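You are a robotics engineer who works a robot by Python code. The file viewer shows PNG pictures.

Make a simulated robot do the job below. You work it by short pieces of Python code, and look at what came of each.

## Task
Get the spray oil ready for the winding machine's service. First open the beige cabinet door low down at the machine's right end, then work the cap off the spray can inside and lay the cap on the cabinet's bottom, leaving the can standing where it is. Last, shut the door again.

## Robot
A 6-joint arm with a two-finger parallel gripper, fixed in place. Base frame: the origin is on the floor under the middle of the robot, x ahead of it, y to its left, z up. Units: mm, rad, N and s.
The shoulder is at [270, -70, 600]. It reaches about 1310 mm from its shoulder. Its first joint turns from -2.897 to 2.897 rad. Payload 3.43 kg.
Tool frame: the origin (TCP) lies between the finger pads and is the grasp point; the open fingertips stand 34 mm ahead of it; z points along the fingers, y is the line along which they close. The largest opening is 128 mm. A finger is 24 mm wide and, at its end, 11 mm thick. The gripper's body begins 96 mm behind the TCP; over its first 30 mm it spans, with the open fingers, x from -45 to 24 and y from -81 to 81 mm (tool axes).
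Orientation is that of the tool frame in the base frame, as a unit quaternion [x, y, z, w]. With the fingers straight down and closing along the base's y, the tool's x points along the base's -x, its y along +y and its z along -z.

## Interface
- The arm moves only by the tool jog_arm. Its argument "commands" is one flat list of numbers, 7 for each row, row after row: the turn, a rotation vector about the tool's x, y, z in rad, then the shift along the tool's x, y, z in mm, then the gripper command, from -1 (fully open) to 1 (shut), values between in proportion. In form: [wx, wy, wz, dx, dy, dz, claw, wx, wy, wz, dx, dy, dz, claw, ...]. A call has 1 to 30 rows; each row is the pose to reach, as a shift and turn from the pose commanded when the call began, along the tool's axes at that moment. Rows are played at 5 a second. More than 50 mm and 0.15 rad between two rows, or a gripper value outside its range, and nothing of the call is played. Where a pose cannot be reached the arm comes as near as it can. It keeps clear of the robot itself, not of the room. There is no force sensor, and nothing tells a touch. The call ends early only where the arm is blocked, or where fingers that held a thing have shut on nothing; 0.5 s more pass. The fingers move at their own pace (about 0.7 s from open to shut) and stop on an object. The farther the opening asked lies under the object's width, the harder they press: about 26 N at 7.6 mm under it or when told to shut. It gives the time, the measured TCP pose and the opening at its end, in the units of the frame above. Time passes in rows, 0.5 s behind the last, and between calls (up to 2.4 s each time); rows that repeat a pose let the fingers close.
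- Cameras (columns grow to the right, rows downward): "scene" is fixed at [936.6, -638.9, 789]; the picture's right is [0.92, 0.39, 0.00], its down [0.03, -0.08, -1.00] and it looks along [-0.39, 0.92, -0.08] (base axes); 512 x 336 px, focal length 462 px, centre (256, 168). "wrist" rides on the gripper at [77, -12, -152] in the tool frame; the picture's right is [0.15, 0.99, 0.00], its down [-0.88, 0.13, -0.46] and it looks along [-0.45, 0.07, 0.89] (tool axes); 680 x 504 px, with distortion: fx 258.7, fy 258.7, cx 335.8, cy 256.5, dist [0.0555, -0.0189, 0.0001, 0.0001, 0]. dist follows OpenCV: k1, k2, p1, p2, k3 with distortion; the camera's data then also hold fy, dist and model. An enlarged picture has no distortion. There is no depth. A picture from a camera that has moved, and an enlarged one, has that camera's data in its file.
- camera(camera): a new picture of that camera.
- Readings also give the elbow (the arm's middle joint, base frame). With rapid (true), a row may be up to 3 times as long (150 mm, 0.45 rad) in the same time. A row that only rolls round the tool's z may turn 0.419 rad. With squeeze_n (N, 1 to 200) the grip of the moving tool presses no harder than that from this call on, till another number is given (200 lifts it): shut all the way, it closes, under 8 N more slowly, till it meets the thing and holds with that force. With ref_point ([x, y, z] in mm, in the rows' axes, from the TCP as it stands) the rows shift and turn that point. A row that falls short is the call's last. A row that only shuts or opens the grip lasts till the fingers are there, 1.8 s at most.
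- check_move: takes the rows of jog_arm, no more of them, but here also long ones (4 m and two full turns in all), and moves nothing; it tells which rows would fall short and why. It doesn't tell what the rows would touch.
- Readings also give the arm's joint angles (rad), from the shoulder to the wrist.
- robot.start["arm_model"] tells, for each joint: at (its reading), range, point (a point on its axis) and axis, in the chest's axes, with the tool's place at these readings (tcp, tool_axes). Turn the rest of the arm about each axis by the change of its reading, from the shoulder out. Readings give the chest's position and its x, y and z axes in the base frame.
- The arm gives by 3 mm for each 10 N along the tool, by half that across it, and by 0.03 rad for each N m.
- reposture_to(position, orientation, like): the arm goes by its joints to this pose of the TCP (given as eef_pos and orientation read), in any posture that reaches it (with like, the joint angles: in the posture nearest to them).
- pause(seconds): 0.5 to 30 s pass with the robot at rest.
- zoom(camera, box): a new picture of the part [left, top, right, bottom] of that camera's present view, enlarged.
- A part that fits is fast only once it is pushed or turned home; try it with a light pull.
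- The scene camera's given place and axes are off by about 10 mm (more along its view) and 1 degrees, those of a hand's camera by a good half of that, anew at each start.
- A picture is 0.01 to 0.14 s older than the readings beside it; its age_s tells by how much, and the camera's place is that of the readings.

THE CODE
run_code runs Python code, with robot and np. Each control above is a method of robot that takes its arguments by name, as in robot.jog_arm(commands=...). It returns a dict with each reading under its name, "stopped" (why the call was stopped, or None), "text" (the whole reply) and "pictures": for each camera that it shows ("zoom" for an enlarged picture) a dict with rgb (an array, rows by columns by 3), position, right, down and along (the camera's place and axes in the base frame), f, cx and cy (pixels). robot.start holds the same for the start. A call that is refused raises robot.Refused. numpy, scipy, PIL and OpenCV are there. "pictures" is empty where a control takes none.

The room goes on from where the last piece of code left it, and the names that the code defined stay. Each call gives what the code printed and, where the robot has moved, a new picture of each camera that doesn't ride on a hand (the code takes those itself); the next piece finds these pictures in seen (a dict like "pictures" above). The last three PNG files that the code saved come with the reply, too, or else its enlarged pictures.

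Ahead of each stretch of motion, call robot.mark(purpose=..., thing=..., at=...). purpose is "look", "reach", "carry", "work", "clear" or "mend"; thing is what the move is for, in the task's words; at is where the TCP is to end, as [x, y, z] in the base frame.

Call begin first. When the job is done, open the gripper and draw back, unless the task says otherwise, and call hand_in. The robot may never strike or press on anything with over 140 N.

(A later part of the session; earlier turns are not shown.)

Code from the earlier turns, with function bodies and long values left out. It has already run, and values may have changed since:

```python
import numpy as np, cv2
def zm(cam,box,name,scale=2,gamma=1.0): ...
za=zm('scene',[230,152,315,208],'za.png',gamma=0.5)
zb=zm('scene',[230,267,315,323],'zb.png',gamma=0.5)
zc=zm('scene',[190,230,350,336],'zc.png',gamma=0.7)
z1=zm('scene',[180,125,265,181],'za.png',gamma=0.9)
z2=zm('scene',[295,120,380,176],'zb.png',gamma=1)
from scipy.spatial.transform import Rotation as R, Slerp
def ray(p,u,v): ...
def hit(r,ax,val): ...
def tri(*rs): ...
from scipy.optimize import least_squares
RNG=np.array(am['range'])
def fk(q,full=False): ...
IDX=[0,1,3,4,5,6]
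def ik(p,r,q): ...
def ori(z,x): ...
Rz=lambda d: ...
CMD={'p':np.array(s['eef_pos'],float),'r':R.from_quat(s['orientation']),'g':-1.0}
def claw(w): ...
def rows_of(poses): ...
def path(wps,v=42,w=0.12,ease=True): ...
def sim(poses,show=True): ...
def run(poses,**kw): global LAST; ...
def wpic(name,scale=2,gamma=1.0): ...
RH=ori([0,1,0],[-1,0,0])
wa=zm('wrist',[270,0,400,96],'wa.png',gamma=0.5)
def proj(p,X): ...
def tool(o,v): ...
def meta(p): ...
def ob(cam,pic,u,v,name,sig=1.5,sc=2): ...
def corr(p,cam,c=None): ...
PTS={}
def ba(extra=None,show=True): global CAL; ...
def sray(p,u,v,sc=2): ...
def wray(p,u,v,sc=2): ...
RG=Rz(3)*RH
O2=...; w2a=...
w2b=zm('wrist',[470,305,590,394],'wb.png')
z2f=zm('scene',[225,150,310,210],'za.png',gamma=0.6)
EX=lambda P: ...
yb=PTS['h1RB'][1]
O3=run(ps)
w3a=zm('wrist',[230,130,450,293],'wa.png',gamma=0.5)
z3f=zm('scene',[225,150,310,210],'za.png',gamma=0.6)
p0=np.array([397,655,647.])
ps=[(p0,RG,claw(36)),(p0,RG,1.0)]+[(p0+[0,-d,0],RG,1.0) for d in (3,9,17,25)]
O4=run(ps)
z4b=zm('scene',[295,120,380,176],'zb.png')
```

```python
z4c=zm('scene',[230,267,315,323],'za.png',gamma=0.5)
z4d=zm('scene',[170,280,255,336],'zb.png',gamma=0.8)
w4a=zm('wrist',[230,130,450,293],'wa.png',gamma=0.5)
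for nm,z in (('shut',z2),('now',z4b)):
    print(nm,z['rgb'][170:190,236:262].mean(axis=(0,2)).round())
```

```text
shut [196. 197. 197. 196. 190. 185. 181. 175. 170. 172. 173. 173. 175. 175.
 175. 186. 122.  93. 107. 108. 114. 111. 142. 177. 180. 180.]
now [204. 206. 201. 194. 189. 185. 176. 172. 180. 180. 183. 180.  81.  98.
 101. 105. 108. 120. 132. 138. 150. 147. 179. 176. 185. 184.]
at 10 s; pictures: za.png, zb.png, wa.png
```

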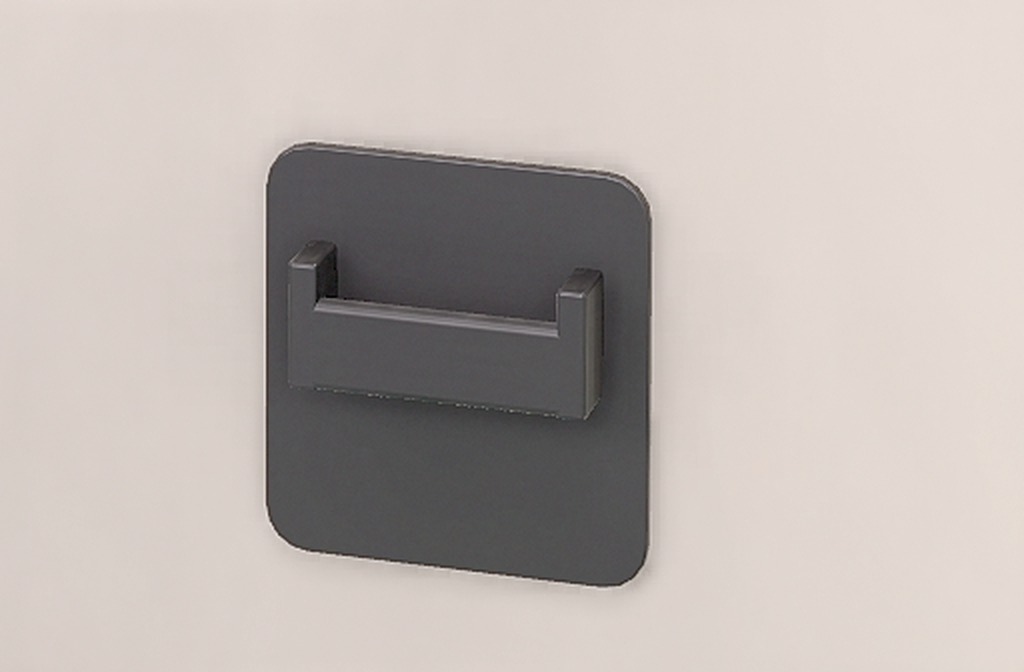

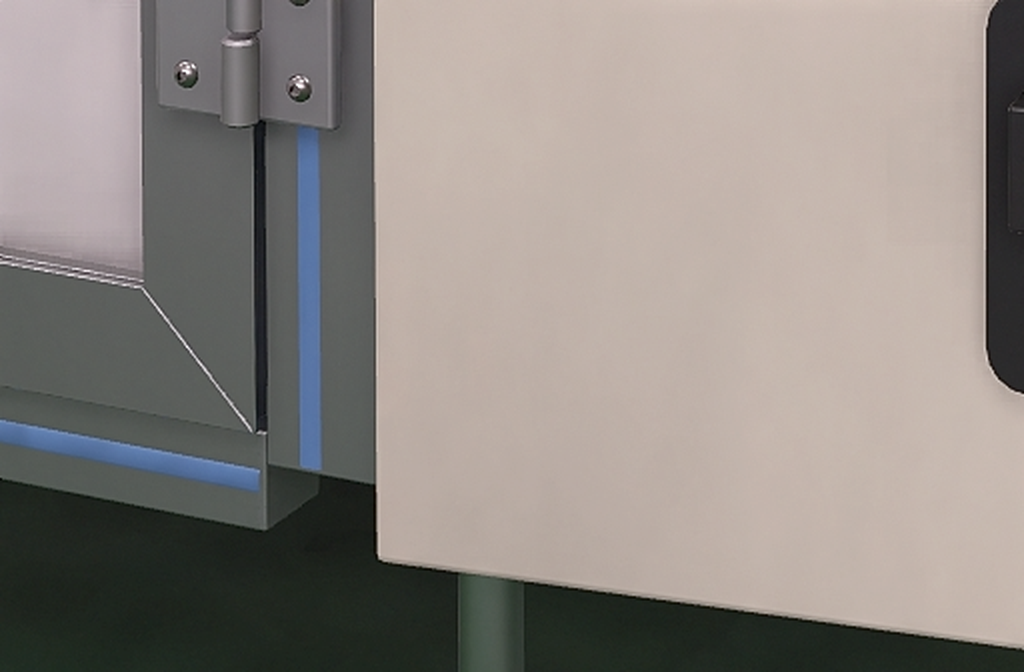

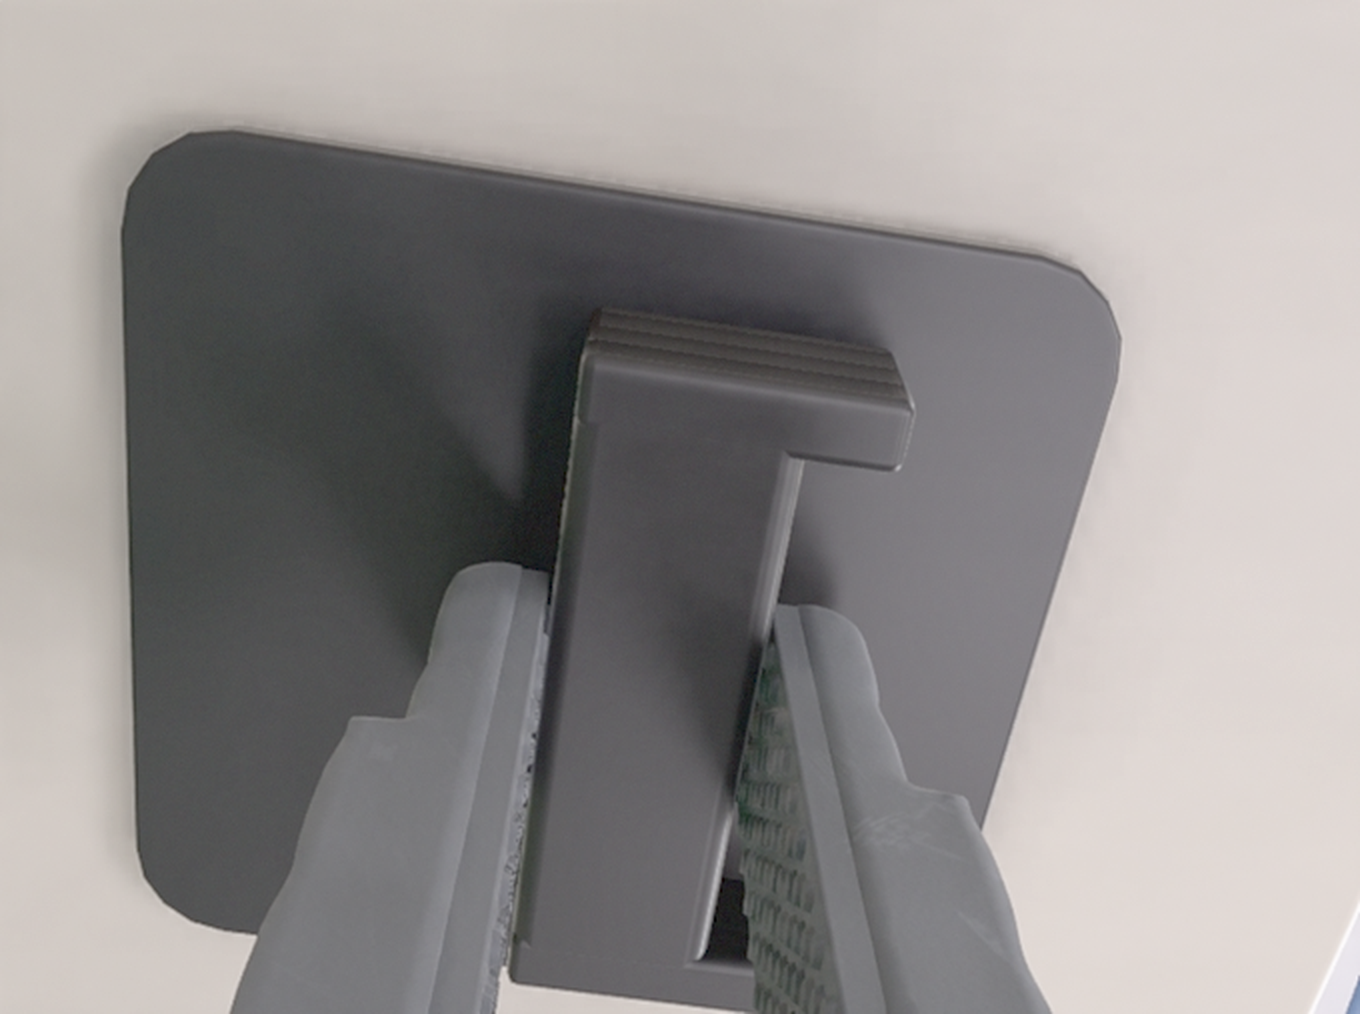

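```python
for n,u,v in [('h1RB',492,988),('h1in',680,963),('h1LB',568,325),('h1LT',887,378)]: ob('w',w3a,u,v,n)
ob('w',w3a,878,620,('tool',O3,(1,1)));ob('w',w3a,438,558,('tool',O3,(1,-1)))
ob('s',z3f,584,201,('tool',O3,(-1,1)),2);ob('s',z3f,582,385,('tool',O3,(-1,-1)),2)
ba(EX)
yb=(PTS['h1RB'][1]+PTS['h1LB'][1])/2
D={'h2L':hit(sray(zb,319,347),1,yb),'h2R':hit(sray(zb,598,393),1,yb),'h2LT':hit(sray(zb,319,229),1,yb),'h2RT':hit(sray(zb,598,268),1,yb),'BL':hit(sray(zc,119,574),1,yb+24),'TL':hit(sray(z1,331,212),1,yb+24),'edge':hit(sray(z2,504,360),1,yb+38),'h1LB':PTS['h1LB'],'h1RB':PTS['h1RB'],'h1LT':PTS['h1LT'],'h1RT':PTS['h1RT']}
print(D)
DOB=[(0,'h2L','s',z4c,288,386),(0,'h2R','s',z4c,584,418),(0,'h2LT','s',z4c,289,264),(0,'h2RT','s',z4c,584,294),(0,'BL','s',z4d,378,560),(0,'edge','s',z4b,495.5,360),(0,'h1LB','w',w4a,586,354),(0,'h1RB','w',w4a,511,981),(0,'h1LT','w',w4a,913,410)]
def fitdoor(n,a0):
    def f(x):
        H=np.array([x[0],x[1],0]);r=[]
        for k,nm,cam,p,u,v in DOB:
            r+=list(proj(corr(p,cam),H+Rz(x[2+k]).apply(D[nm]-H))-[u/2,v/2])
        return np.array(r)
    o=least_squares(f,[600,700]+a0);print(o.x,np.sqrt(np.diag(np.linalg.inv(o.jac.T@o.jac))),o.fun.round(1));return o.x
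hx=fitdoor(1,[6])
```

```text
cost 53.85108649401436 cal [ 1.386  1.618 11.403  0.006 -0.018 -0.011  0.452 -3.011  7.819 -0.004
  0.005  0.     0.155 -0.562 -0.047] 
sd [5.006 4.853 3.331 0.003 0.004 0.004 0.706 0.554 1.148 0.002 0.004 0.001
 0.182 0.148 0.696]
TR [597.  702.3 753.1] [0.7 2.1 0.8]
glass [511.1 694.6 854.4] [0.8 1.5 0.7]
h1LB [355.5 677.7 637.6] [0.4 1.9 0.3]
h1LT [355.5 676.3 670.6] [0.4 1.8 0.4]
h1RB [434.5 676.7 638.3] [0.4 1.1 0.3]
h1RT [434.3 676.4 671.7] [0.4 1.2 0.3]
h1in [427.4 676.6 659.9] [0.4 1.1 0.3]
mitre [549.2 695.4 816.7] [0.8 2.1 0.8]
pl2 [444.1 700.7 322.5] [1.3 3.1 2.8]
plTR [443.  695.5 693.5] [0.6 2.2 0.6]
postL [549.6 697.3 756.4] [0.7 1.9 0.7]
postR [582.5 698.7 757.2] [0.7 2.1 0.8]
s1 [529.6 686.1 905.8] [0.9 1.6 0.7]
s2 [529.6 686.  933.6] [0.9 1.6 0.8]
s3 [565.1 687.5 905. ] [0.9 1.6 0.8]
s4 [565.1 687.5 933. ] [1.  1.7 0.8]
  big w (1, 1) [0.129 2.504]
  big w (1, -1) [ 3.074 -1.008]
  big w (1, 1) [-3.024 -2.587]
  big w (1, -1) [-3.466 -2.548]
{'h2L': array([357.569, 677.221, 268.979]), 'h2R': array([436.444, 677.221, 269.133]), 'h2LT': array([357.242, 677.221, 300.817]), 'h2RT': array([435.976, 677.221, 302.119]), 'BL': array([167.821, 701.221, 145.558]), 'TL': array([164.695, 701.221, 750.114]), 'edge': array([596.027, 715.221, 735.901]), 'h1LB': array([355.536, 677.709, 637.559]), 'h1RB': array([434.537, 676.734, 638.259]), 'h1LT': array([355.492, 676.325, 670.611]), 'h1RT': array([434.285, 676.428, 671.677])}
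[600.841 700.524   6.707] [7.003 1.36  0.194] [ 1.1 -0.8  0.6  0.9  0.5  0.1  0.5 -0.4 -1.5 -2.   0.6 -0.   3.   0.8
  2.3  0.4  3.  -0.4]
at 10 s; pictures: none, as the robot has not moved
```

```python
H=np.array([599,700.5,0]);G0=np.array([395.8,682,647.5])
def yaw_of(th): return 3+(th-6.7)*(74-3)/(90-6.7)
def dpose(th,g=1.0,yaw=None):
    r=Rz(yaw_of(th) if yaw is None else yaw)*RH
    return (H+Rz(th).apply(G0-H)-r.apply([0,0,27]),r,g)
sim([dpose(t) for t in (7,20,35,50,65,80,90,95)])
ps=[dpose(t) for t in (9,13,18,23,28,33,38,43,47,50)]
c=robot.check_move(commands=rows_of(ps))['text'];print(c)
if 'every row' in c:
    robot.mark(purpose='work',thing='beige cabinet door',at=[float(x) for x in dpose(90)[0]])
    O5=run(ps)
    w5a=zm('wrist',[230,130,450,293],'wa.png',gamma=0.5)
    z5c=zm('scene',[235,280,320,336],'za.png',gamma=0.5)
```

```text
[401. 630. 647.] [-1.259  0.439  0.     2.397  2.757  1.287 -1.458] True elb [ 357.  200. 1099.] wr [415. 380. 647.]
[421. 587. 647.] [-1.096  0.433  0.     2.412  2.395  1.35  -1.371] True elb [ 399.  179. 1101.] wr [483. 344. 647.]
[455. 545. 648.] [-0.918  0.456  0.     2.354  1.994  1.431 -1.27 ] True elb [ 448.  162. 1094.] wr [570. 321. 647.]
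[500. 512. 648.] [-0.785  0.51   0.     2.226  1.652  1.536 -1.166] True elb [ 495.  154. 1078.] wr [661. 320. 647.]
[551. 492. 648.] [-0.707  0.589  0.     2.043  1.384  1.674 -1.07 ] True elb [ 540.  160. 1051.] wr [751. 340. 647.]
[606. 486. 647.] [-0.675  0.688  0.     1.818  1.185  1.841 -0.989] True elb [ 581.  178. 1013.] wr [835. 382. 647.]
[643. 490. 648.] [-0.674  0.765  0.     1.648  1.084  1.966 -0.942] True elb [605. 197. 982.] wr [885. 421. 647.]
[662. 494. 648.] [-0.679  0.807  0.     1.557  1.041  2.032 -0.92 ] False elb [616. 208. 963.] wr [907. 443. 647.]
every row is in reach
clock: 12.5
eef_pos: [499.0, 509.5, 649.1]
orientation: [-0.246, 0.663, 0.663, -0.246]
grip_width: 23.6
joint angles: [-0.782, 0.503, 0.0, 2.225, 1.635, 1.541, -1.159]
elbow: [493.4, 153.4, 1076.8]
joints allow a turn about the tool's z of: [4.014, -1.745]
chest position: [270.2, 1.1, 598.7]
chest axes: [[1.0, -0.0001, -0.0016], [0.0001, 1.0, -0.0006], [0.0016, 0.0006, 1.0]]
stopped None err [-0.879 -2.737  1.6  ] [0.    0.    0.014]
at 12 s; pictures: scene, wa.png, za.png
```

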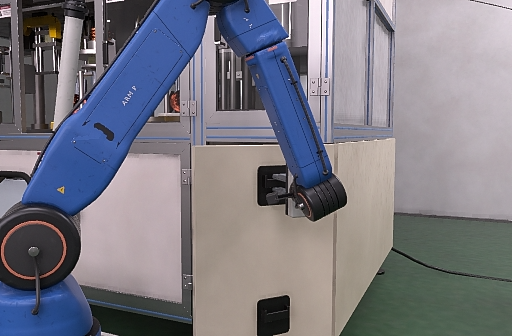

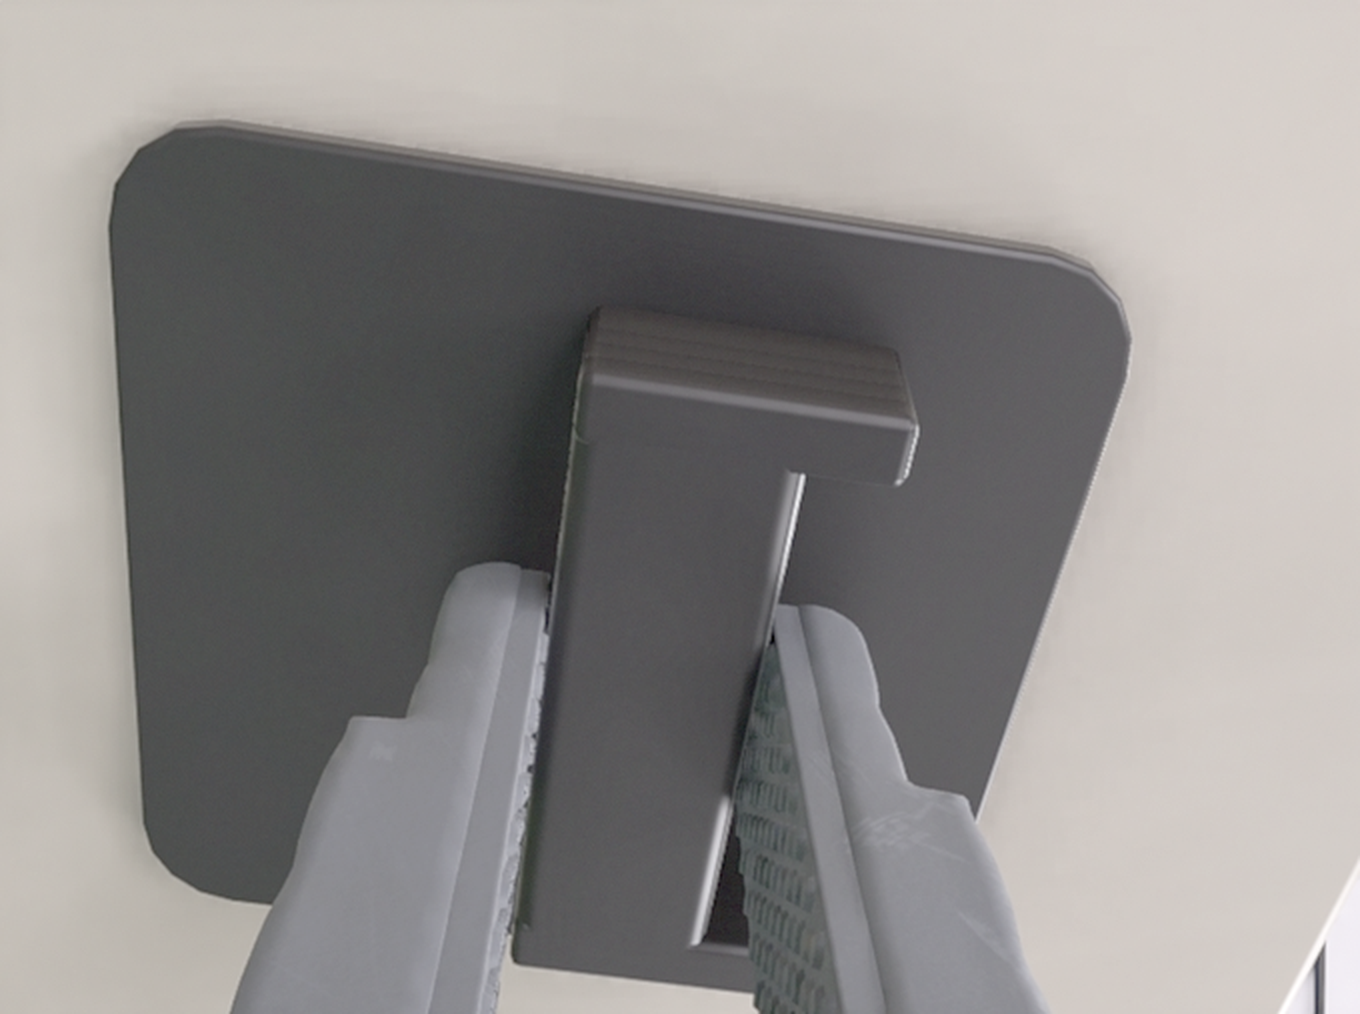

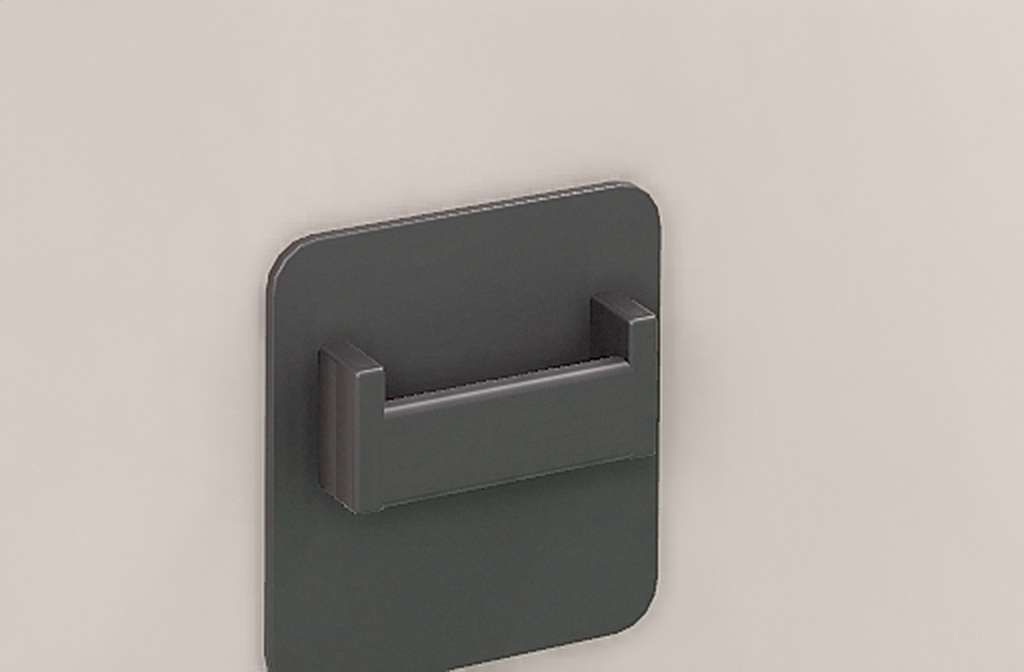

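```python
DOB+=[(1,'h2L','s',z5c,358,514),(1,'h2R','s',z5c,654,456),(1,'h2LT','s',z5c,357,375),(1,'h2RT','s',z5c,655,316),(1,'h1LB','w',w5a,586,377),(1,'h1RB','w',w5a,513,961),(1,'h1LT','w',w5a,916,428)]
hx=fitdoor(2,[6,50])
for o in (O3,O4,O5):
    g=tool(o,[0,0,27]);print(g,np.linalg.norm(g[:2]-hx[:2]))
```

```text
[598.597 696.616   6.896  50.961] [0.969 0.639 0.072 0.28 ] [ 0.1 -0.5 -0.3  1.  -0.5  0.4 -0.3 -0.3 -3.1 -1.3 -0.4 -0.1  3.1 -0.3
  2.3 -0.2  3.8 -1.3 -0.9  0.3  0.4 -1.2 -0.3  1.7  0.1  0.2 -5.8 -1.9
 -3.5  1.3 -3.7  0.2]
[395.787 681.663 650.486] 203.36030692252692
[399.541 658.37  648.946] 202.69708857468675
[481.388 529.965 649.1  ] 203.7409133500838
at 12 s; pictures: none, as the robot has not moved
```

```python
H=np.array([598.6,696.8,0])
ps=[dpose(t) for t in (53,57,62,67,72,77,82,86,89,91)]
c=robot.check_move(commands=rows_of(ps))['text'];print(c)
if 'every row' in c:
    O6=run(ps)
    w6a=zm('wrist',[230,130,450,293],'wa.png',gamma=0.5)
    z6=zm('scene',[150,135,400,336],'za.png',gamma=0.6,scale=3)
```

```text
every row is in reach
clock: 14.8
eef_pos: [644.7, 486.5, 648.8]
orientation: [-0.436, 0.559, 0.557, -0.433]
grip_width: 23.6
joint angles: [-0.677, 0.763, 0.0, 1.637, 1.058, 1.986, -0.944]
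elbow: [605.5, 199.0, 982.1]
joints allow a turn about the tool's z of: [3.84, -1.92]
chest position: [270.6, 1.4, 598.5]
chest axes: [[1.0, -0.0003, -0.0022], [0.0003, 1.0, -0.0012], [0.0022, 0.0012, 1.0]]
stopped None err [ 1.701 -0.734  1.3  ] [ 0.    -0.005  0.017]
at 15 s; pictures: scene, wa.png, za.png
```

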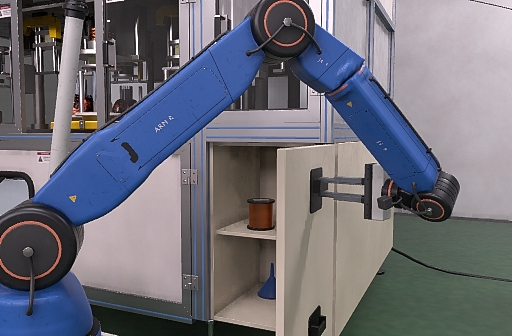

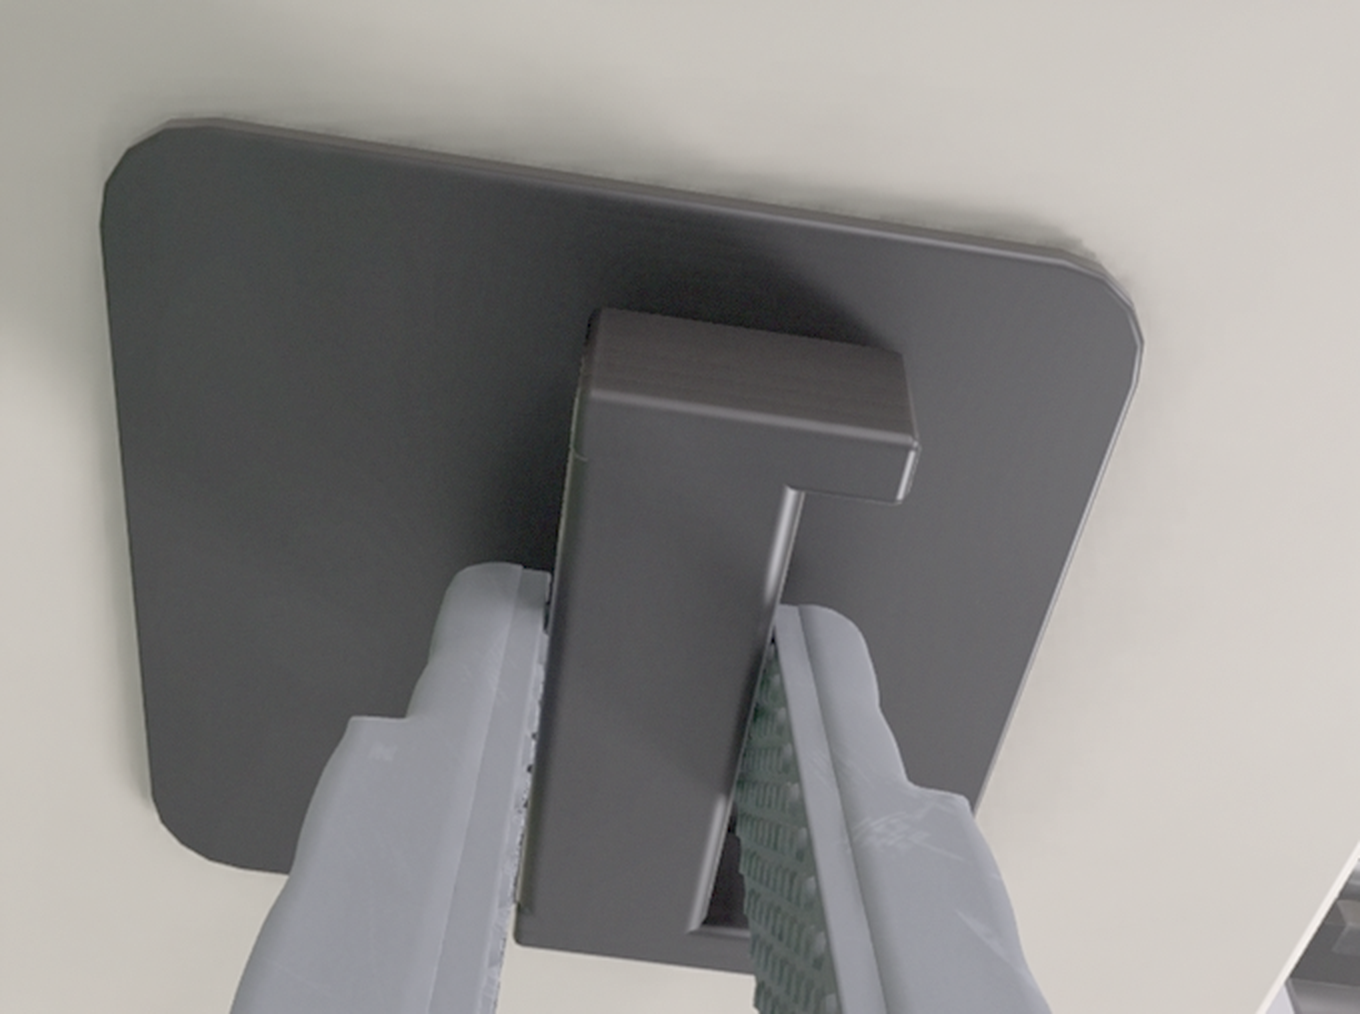

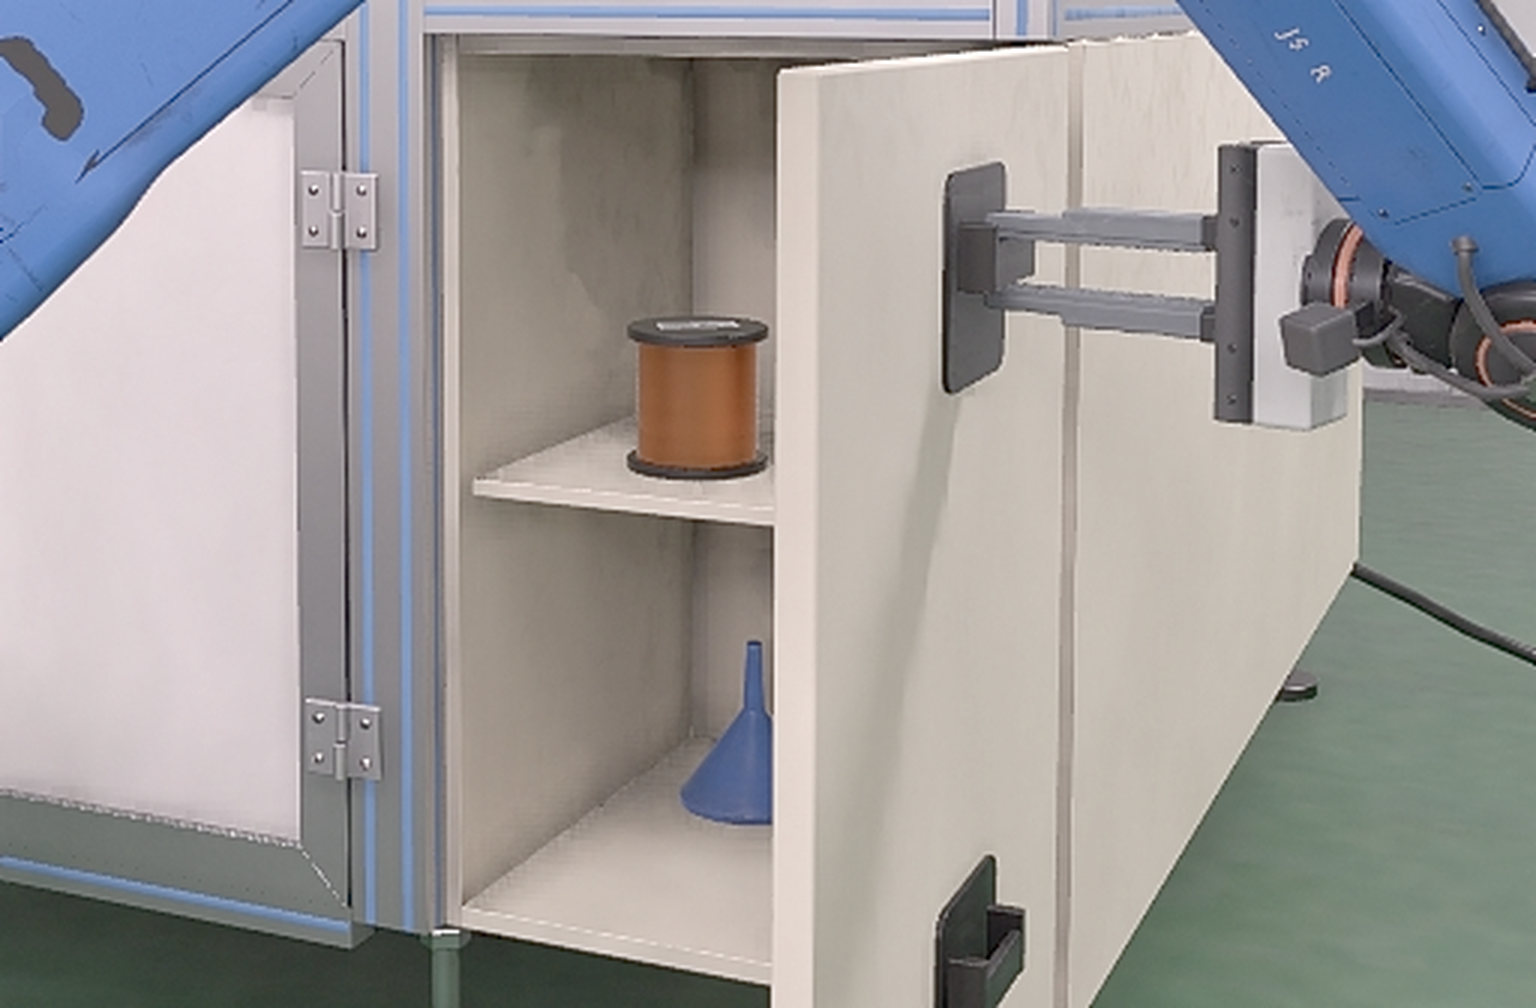

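```python
ps=[dpose(t,yaw=74.8-(t-91)*0.45) for t in (92.5,95,97.5,99)]
sim(ps)
c=robot.check_move(commands=rows_of(ps))['text'];print(c)
if 'every row' in c:
    robot.mark(purpose='work',thing='beige cabinet door',at=[float(x) for x in ps[-1][0]])
    O7=run(ps)
    w7a=zm('wrist',[230,130,450,293],'wa.png',gamma=0.5)
    z7=zm('scene',[150,135,400,336],'za.png',gamma=0.6,scale=3)
```

```text
[648. 487. 648.] [-0.669  0.769  0.     1.641  1.078  1.973 -0.941] True elb [608. 196. 980.] wr [890. 419. 647.]
[657. 488. 648.] [-0.659  0.773  0.     1.632  1.089  1.969 -0.933] True elb [611. 194. 978.] wr [897. 415. 647.]
[665. 489. 648.] [-0.65   0.777  0.     1.622  1.1    1.965 -0.924] True elb [615. 192. 976.] wr [904. 411. 647.]
[671. 490. 648.] [-0.645  0.78   0.     1.616  1.107  1.963 -0.919] True elb [617. 191. 975.] wr [908. 409. 647.]
every row is in reach
clock: 16.0
eef_pos: [670.6, 489.6, 648.1]
orientation: [-0.417, 0.573, 0.572, -0.414]
grip_width: 23.6
joint angles: [-0.648, 0.773, 0.0, 1.613, 1.096, 1.97, -0.92]
elbow: [614.0, 188.7, 976.8]
joints allow a turn about the tool's z of: [3.84, -2.094]
chest position: [270.6, 1.6, 598.5]
chest axes: [[1.0, 0.0, -0.0022], [0.0, 1.0, -0.0012], [0.0022, 0.0012, 1.0]]
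stopped None err [ 0.098 -0.511  0.6  ] [ 0.001 -0.004  0.013]
at 16 s; pictures: scene, wa.png, za.png
```

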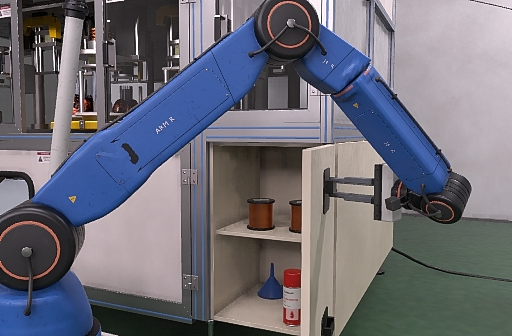

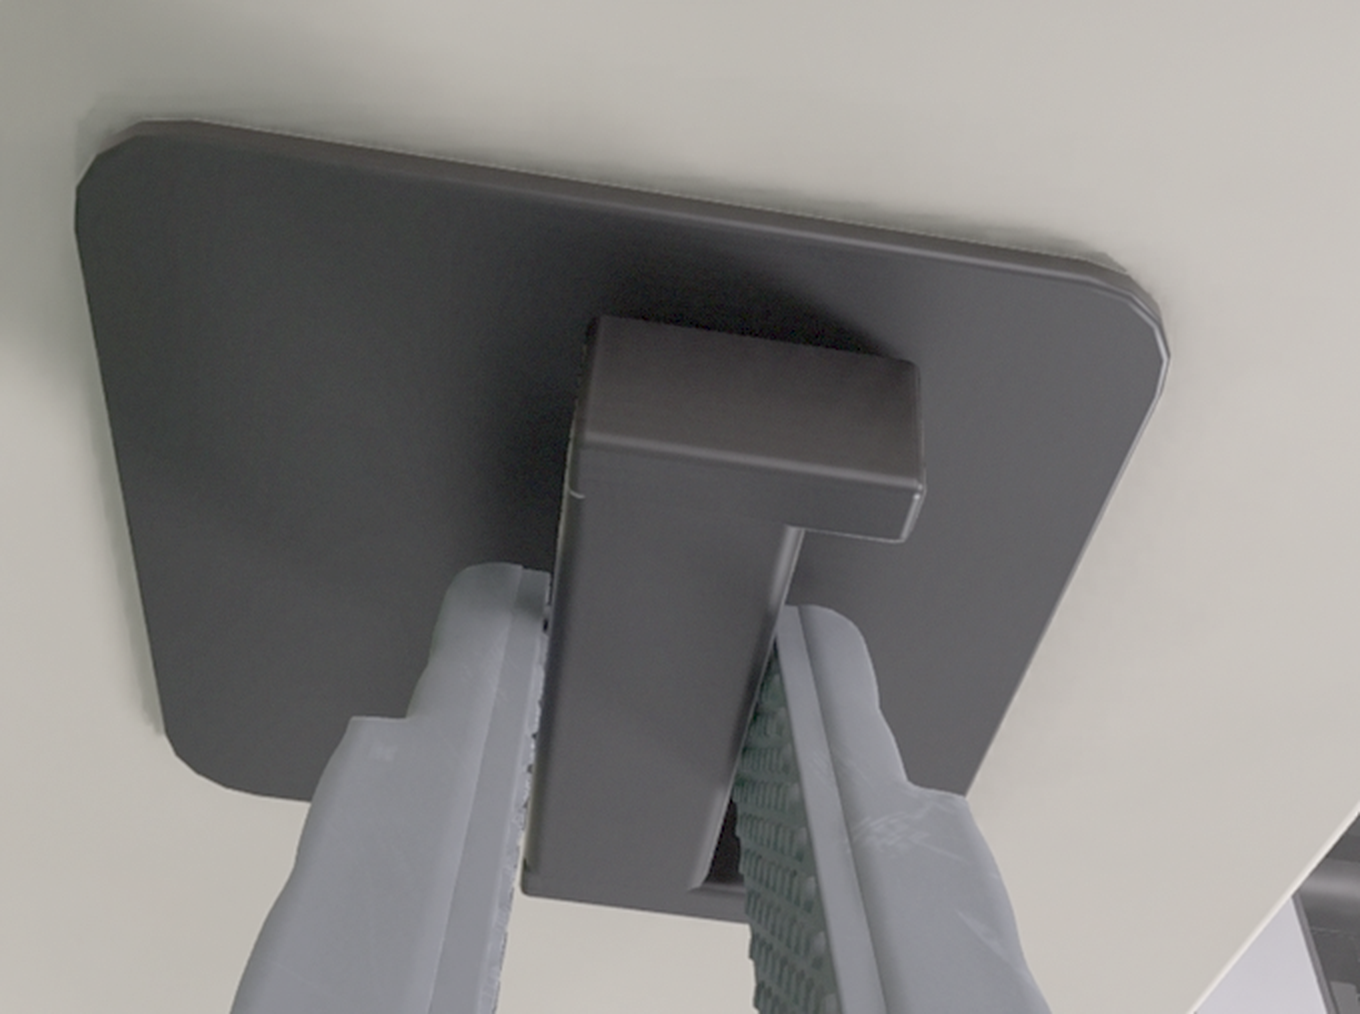

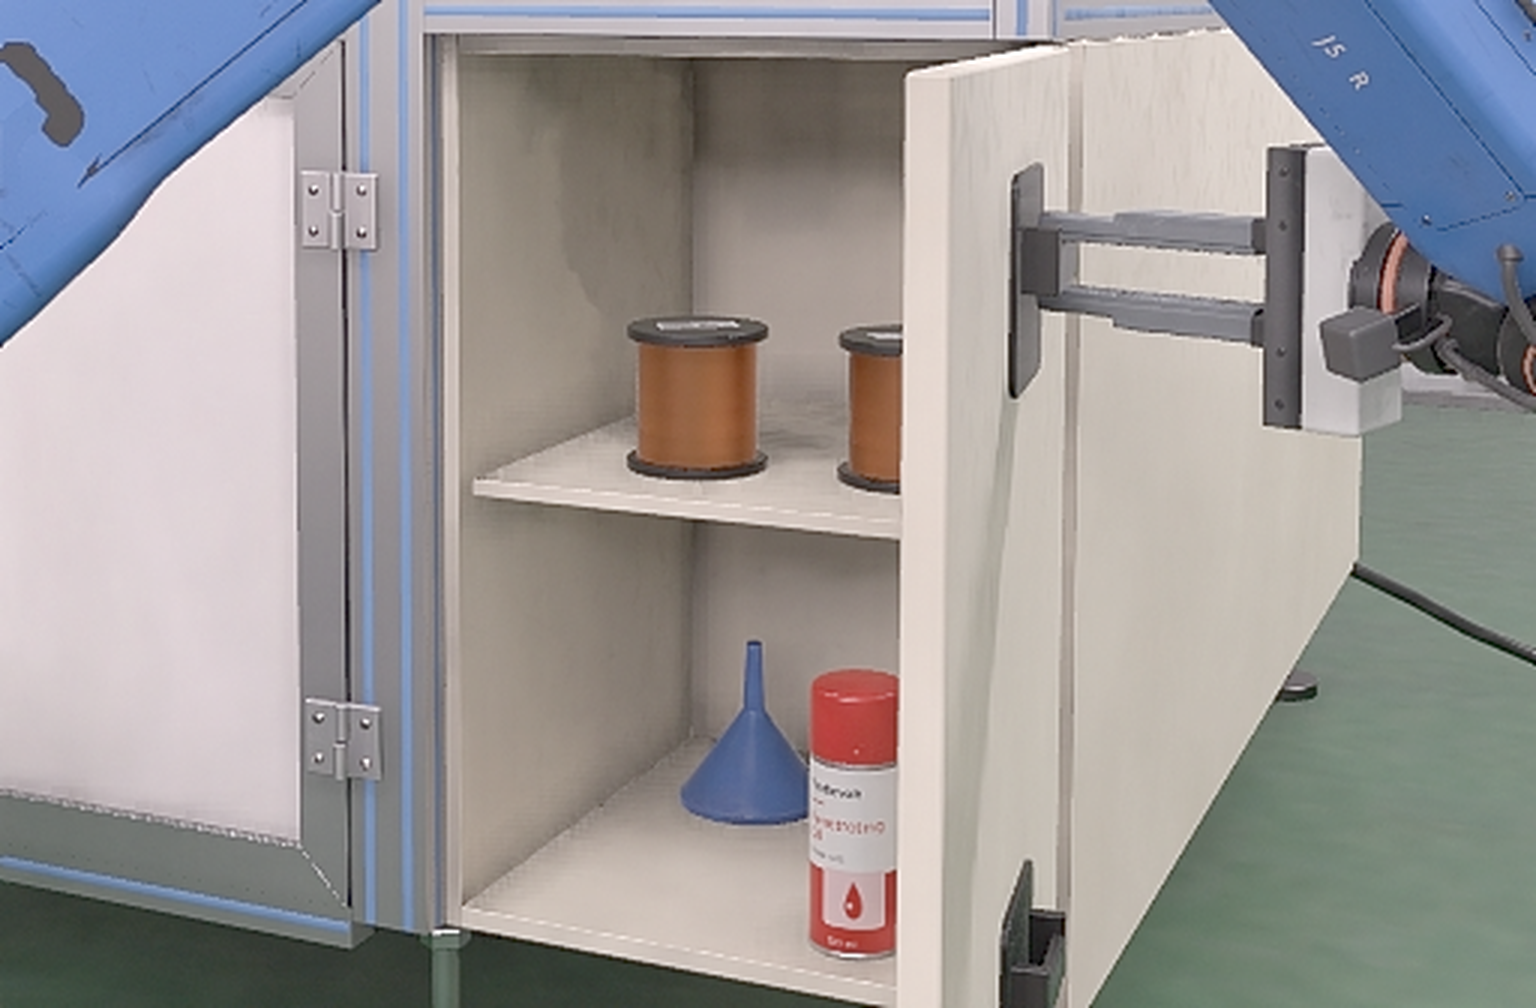

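```python
z7a=zm('scene',[240,262,340,332],'za.png',gamma=0.8,scale=3)
z7b=zm('scene',[200,215,320,336],'zb.png',gamma=0.8,scale=3)
print(meta(z7a),meta(z7b))
for nm,(u,v),ax,val in [('bottom FL',(463,907),1,720),('bottom FR',(895,980),1,720),('bottom underside',(463,926),1,720),('shelf FL top',(474,480),0,178),('shelf FL under',(474,495),0,178),('back corner',(693,735),0,178)]:
    print(nm,hit(sray(z7,u,v,3),ax,val))
```

```text
{'position': array([ 936.6, -638.9,  789. ]), 'right': array([0.921, 0.39 , 0.   ]), 'down': array([ 0.032, -0.076, -0.997]), 'along': array([-0.389,  0.917, -0.083]), 'f': 2215.6, 'cx': 92.8, 'cy': -451.2, 'age_s': 0.033} {'position': array([ 936.6, -638.9,  789. ]), 'right': array([0.921, 0.39 , 0.   ]), 'down': array([ 0.032, -0.076, -0.997]), 'along': array([-0.389,  0.917, -0.083]), 'f': 1281.7, 'cx': 244.9, 'cy': -130.5, 'age_s': 0.033}
bottom FL [181.326 720.    157.434]
bottom FR [491.22  720.    164.423]
bottom underside [181.36  720.    144.077]
shelf FL top [178.    739.901 449.033]
shelf FL under [178.    739.958 438.647]
back corner [ 178.    1120.912  157.807]
at 16 s; pictures: za.png, zb.png
```

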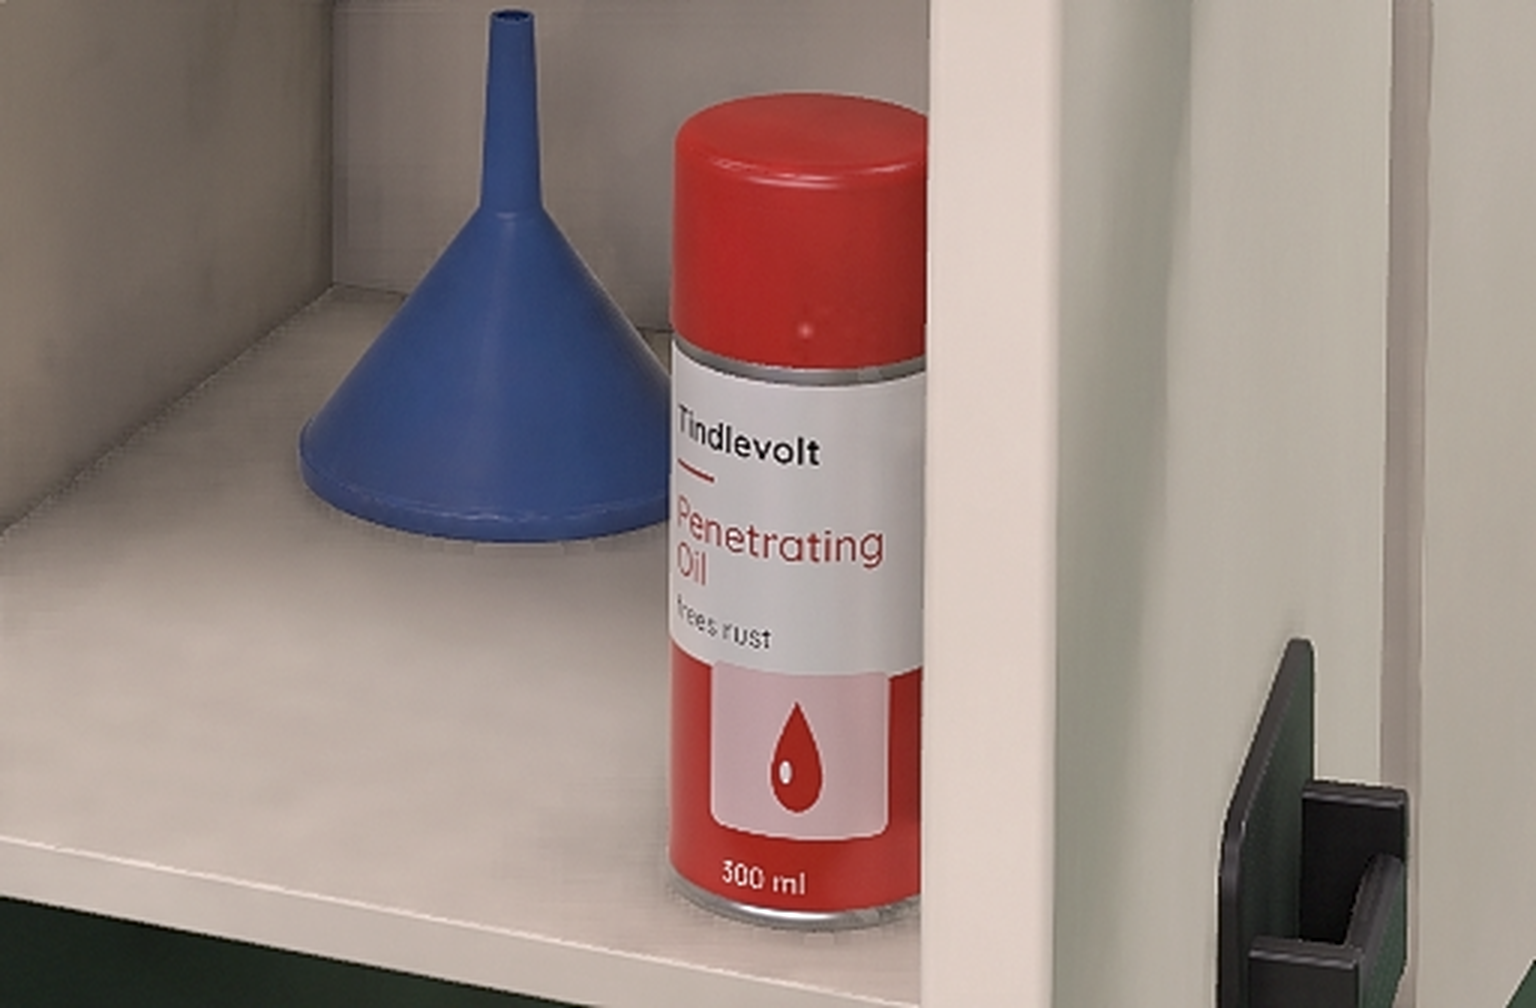

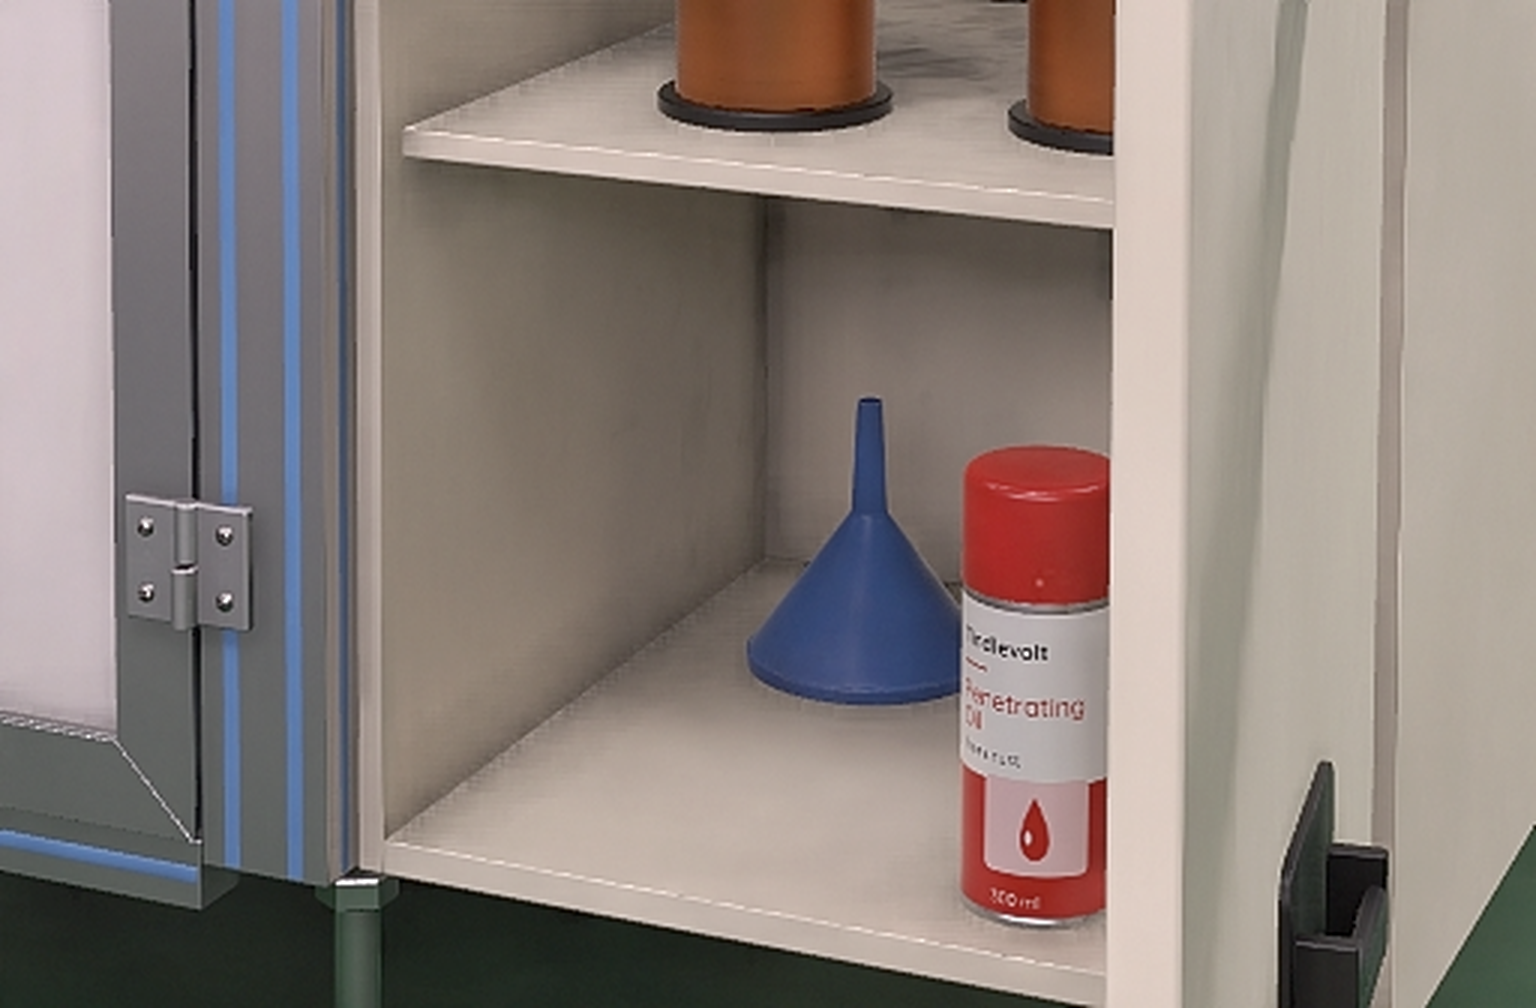

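```python
b=hit(sray(z7a,800,926,3),2,163.5);print('base front',b)
o_,d_=sray(z7a,800,926,3);dh=d_[:2]/np.linalg.norm(d_[:2]);C=b[:2]+dh*31;print('centre',C)
def on_plane(r,pt,n): o,d=r;return o+d*((np.array(pt)-o)@n)/(d@n)
n=np.r_[dh,0]
for nm,u,v,pt in [('left',668,700,np.r_[C,0]),('capleft',672,250,np.r_[C,0]),('top',808,130,np.r_[C,0]),('capbot',805,369,b)]:
    X=on_plane(sray(z7a,u,v,3),pt,n);print(nm,X,np.linalg.norm(X[:2]-C))
print('funnel',hit(sray(z7a,505,470,3),2,160))
def tori(yaw,pitch,roll):
    # roll 0: camera up, -90: camera left
    return Rz(yaw)*R.from_euler('x',-pitch,degrees=True)*R.from_euler('y',roll,degrees=True)*ori([0,1,0],[0,0,1])
print((tori(0,0,-90)*RH.inv()).magnitude())
def boxpts(lo,hi,n=5): return np.array(np.meshgrid(*[np.linspace(a,b,n) for a,b in zip(lo,hi)])).reshape(3,-1).T
def sdbox(P,lo,hi):
    d=np.maximum(np.array(lo)-P,P-np.array(hi));return np.linalg.norm(np.maximum(d,0),axis=1)+np.minimum(d.max(1),0)
def world(P,th):
    Q=Rz(-th).apply(P-H)+H
    ds={'door':sdbox(Q,[164,698,143],[598,718,754]),'handle':np.minimum(sdbox(Q,[355,676,637],[435,700,672]),sdbox(Q,[355,676,268],[437,700,303])),
     'left':sdbox(P,[-2000,685,100],[180,2000,2000]),'top':sdbox(P,[100,690,738],[598,2000,2000]),'uphandle':sdbox(P,[190,640,1050],[260,700,1220]),'right':sdbox(P,[583,718,143],[600,2000,754]),'shelf':sdbox(P,[170,735,436],[590,1120,456]),'bottom':sdbox(P,[170,718,143],[590,1120,162])}
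    return ds
def clear(q,p,r,w,th):
    pts=fk(q,1)[2];out={}
    parts={'fing':(p+r.apply(np.r_[boxpts([-12,w/2,-96],[12,w/2+16,34]),boxpts([-12,-w/2-16,-96],[12,-w/2,34])]),0),'body':(p+r.apply(np.r_[boxpts([-45,-81,-165],[30,81,-96],7),boxpts([-90,-25,-185],[-40,25,-125])]),0),'cam':(p+r.apply(boxpts([25,-50,-190],[105,30,-130])),0),
      'wrist':(np.linspace(pts[5],pts[5]+r.apply([0,0,20]),3),75),'fore':(np.r_[np.linspace(pts[3],pts[4],8),np.linspace(pts[4],pts[5],15)],75),'upper':(np.linspace(pts[1],pts[3],20),90)}
    for k,(P,rad) in parts.items():
        ds=world(P,th);m=min(ds,key=lambda a:ds[a].min());out[k]=(int(ds[m].min()-rad),m)
    return out
def simc(ps,th):
    qs=sim(ps,False)
    for i,(q,(p,r,g)) in enumerate(zip(qs,ps)):
        ok=np.all(q>=RNG[:,0]-1e-6)&np.all(q<=RNG[:,1]+1e-6)
        print(np.round(p),q[IDX].round(2),'' if ok else 'LIMIT',' '.join(f'{k}:{v[0]}{v[1][:2]}' for k,v in clear(q,np.array(p),r,(1-g)*64,th[i] if np.ndim(th) else th).items()))
p7,r7=CMD['p'].copy(),CMD['r']
g_save=CMD['g'];CMD['g']=claw(50)
psA=[(p7,r7,claw(50))]+path([([712,490,650],tori(66,0,-90),claw(52)),([722,475,770],tori(52,12,-70),claw(60)),([640,470,835],tori(34,22,-42),claw(70)),([510,490,790],tori(14,24,-15),claw(85)),([470,545,600],tori(8,20,0),claw(100)),([465,620,400],tori(9,12,0),claw(100))],v=46,w=0.135)
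CMD['g']=g_save
print(len(psA));simc(psA,99.5)
```

```text
base front [456.951 740.164 163.5  ]
centre [446.754 769.439]
left [417.618 759.29  201.95 ] 30.85319128905113
capleft [417.104 759.111 306.992] 31.397637460103088
top [445.771 769.096 335.887] 1.0417496676692022
capbot [456.15  739.885 291.088] 31.011601645012533
funnel [284.105 990.423 160.   ]
1.5700924586837752e-16
29
[671. 490. 648.] [-0.64  0.78  1.62  1.11  1.96 -0.92]  fing:0ha body:96ha cam:102do wrist:159ha fore:57do upper:126do
[696. 490. 648.] [-0.62  0.79  1.58  1.13  1.96 -0.89]  fing:6ha body:119ha cam:120do wrist:182ha fore:67do upper:122do
[714. 489. 655.] [-0.59  0.78  1.59  1.16  1.92 -0.83]  fing:25ha body:134ha cam:126do wrist:194do fore:75do upper:132do
[718. 486. 681.] [-0.58  0.72  1.61  1.18  1.87 -0.71]  fing:27ha body:137ha cam:117do wrist:188do fore:88do upper:160do
[721. 481. 718.] [-0.56  0.65  1.63  1.19  1.82 -0.57]  fing:28ha body:131do cam:107do wrist:180do fore:105do upper:193do
[722. 477. 754.] [-0.55  0.58  1.64  1.19  1.77 -0.43]  fing:46ha body:123do cam:96do wrist:174do fore:124do upper:223do
[722. 475. 775.] [-0.55  0.53  1.66  1.2   1.72 -0.3 ]  fing:48do body:113do cam:93do wrist:170do fore:137do upper:244do
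[715. 473. 792.] [-0.55  0.48  1.69  1.21  1.66 -0.18]  fing:39do body:95do cam:95do wrist:161do fore:141do upper:263do
[702. 472. 807.] [-0.55  0.42  1.74  1.23  1.6  -0.07]  fing:26do body:75do cam:105do wrist:148do fore:142do upper:284do
[685. 471. 820.] [-0.56  0.36  1.79  1.24  1.54  0.04]  fing:22do body:64do cam:108do wrist:136do fore:140do upper:305do
[666. 470. 830.] [-0.58  0.3   1.84  1.25  1.47  0.16]  fing:21do body:60do cam:108do wrist:126do fore:136do upper:325do
[647. 470. 835.] [-0.6   0.24  1.88  1.25  1.39  0.27]  fing:27do body:50do cam:113do wrist:119do fore:129do upper:342do
[628. 470. 834.] [-0.62  0.2   1.94  1.28  1.32  0.37]  fing:36do body:36do cam:117do wrist:107do fore:117do upper:356do
[605. 472. 831.] [-0.65  0.15  2.02  1.33  1.24  0.44]  fing:52do body:36do cam:119do wrist:91do fore:100do upper:368do
[578. 475. 824.] [-0.69  0.1   2.09  1.39  1.15  0.52]  fing:66do body:33do cam:128do wrist:81do fore:88do upper:380do
[553. 479. 816.] [-0.74  0.06  2.16  1.45  1.06  0.59]  fing:60do body:27do cam:139do wrist:74do fore:81do upper:389do
[530. 484. 805.] [-0.79  0.03  2.21  1.52  0.96  0.65]  fing:54do body:30do cam:140do wrist:74do fore:80do upper:397do
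[512. 489. 793.] [-0.84  0.01  2.26  1.59  0.87  0.72]  fing:50do body:39do cam:137do wrist:78do fore:84do upper:401do
[501. 495. 774.] [-0.88  0.02  2.3   1.69  0.83  0.69]  fing:50do body:35do cam:126do wrist:70do fore:76do upper:399do
[490. 505. 740.] [-0.92  0.06  2.35  1.84  0.82  0.6 ]  fing:53do body:24do cam:107do wrist:55do fore:59do upper:390do
[481. 517. 697.] [-0.95  0.13  2.39  2.01  0.83  0.48]  fing:58do body:34do cam:96do wrist:47do fore:49do upper:374do
[474. 530. 651.] [-0.99  0.22  2.42  2.17  0.88  0.37]  fing:63do body:45do cam:100do wrist:53do fore:53do upper:351do
[470. 542. 608.] [-1.02  0.32  2.44  2.3   0.94  0.29]  fing:64do body:51do cam:103do wrist:60do fore:60do upper:324do
[469. 555. 570.] [-1.03  0.42  2.44  2.37  1.03  0.21]  fing:63do body:51do cam:102do wrist:60do fore:60do upper:293do
[467. 568. 532.] [-1.05  0.52  2.42  2.42  1.11  0.14]  fing:62do body:50do cam:101do wrist:58do fore:59do upper:260do
[466. 582. 494.] [-1.06  0.62  2.4   2.46  1.2   0.08]  fing:61do body:48do cam:99do wrist:56do fore:57do upper:225do
[465. 597. 456.] [-1.07  0.72  2.36  2.48  1.27  0.04]  fing:60do body:46do cam:97do wrist:54do fore:54do upper:192do
[465. 612. 419.] [-1.09  0.81  2.31  2.5   1.34  0.01]  fing:58do body:44do cam:95do wrist:51do fore:52do upper:161do
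[465. 620. 400.] [-1.09  0.86  2.29  2.51  1.37 -0.  ]  fing:56do body:43do cam:94do wrist:50do fore:49do upper:144do
at 16 s; pictures: none, as the robot has not moved
```

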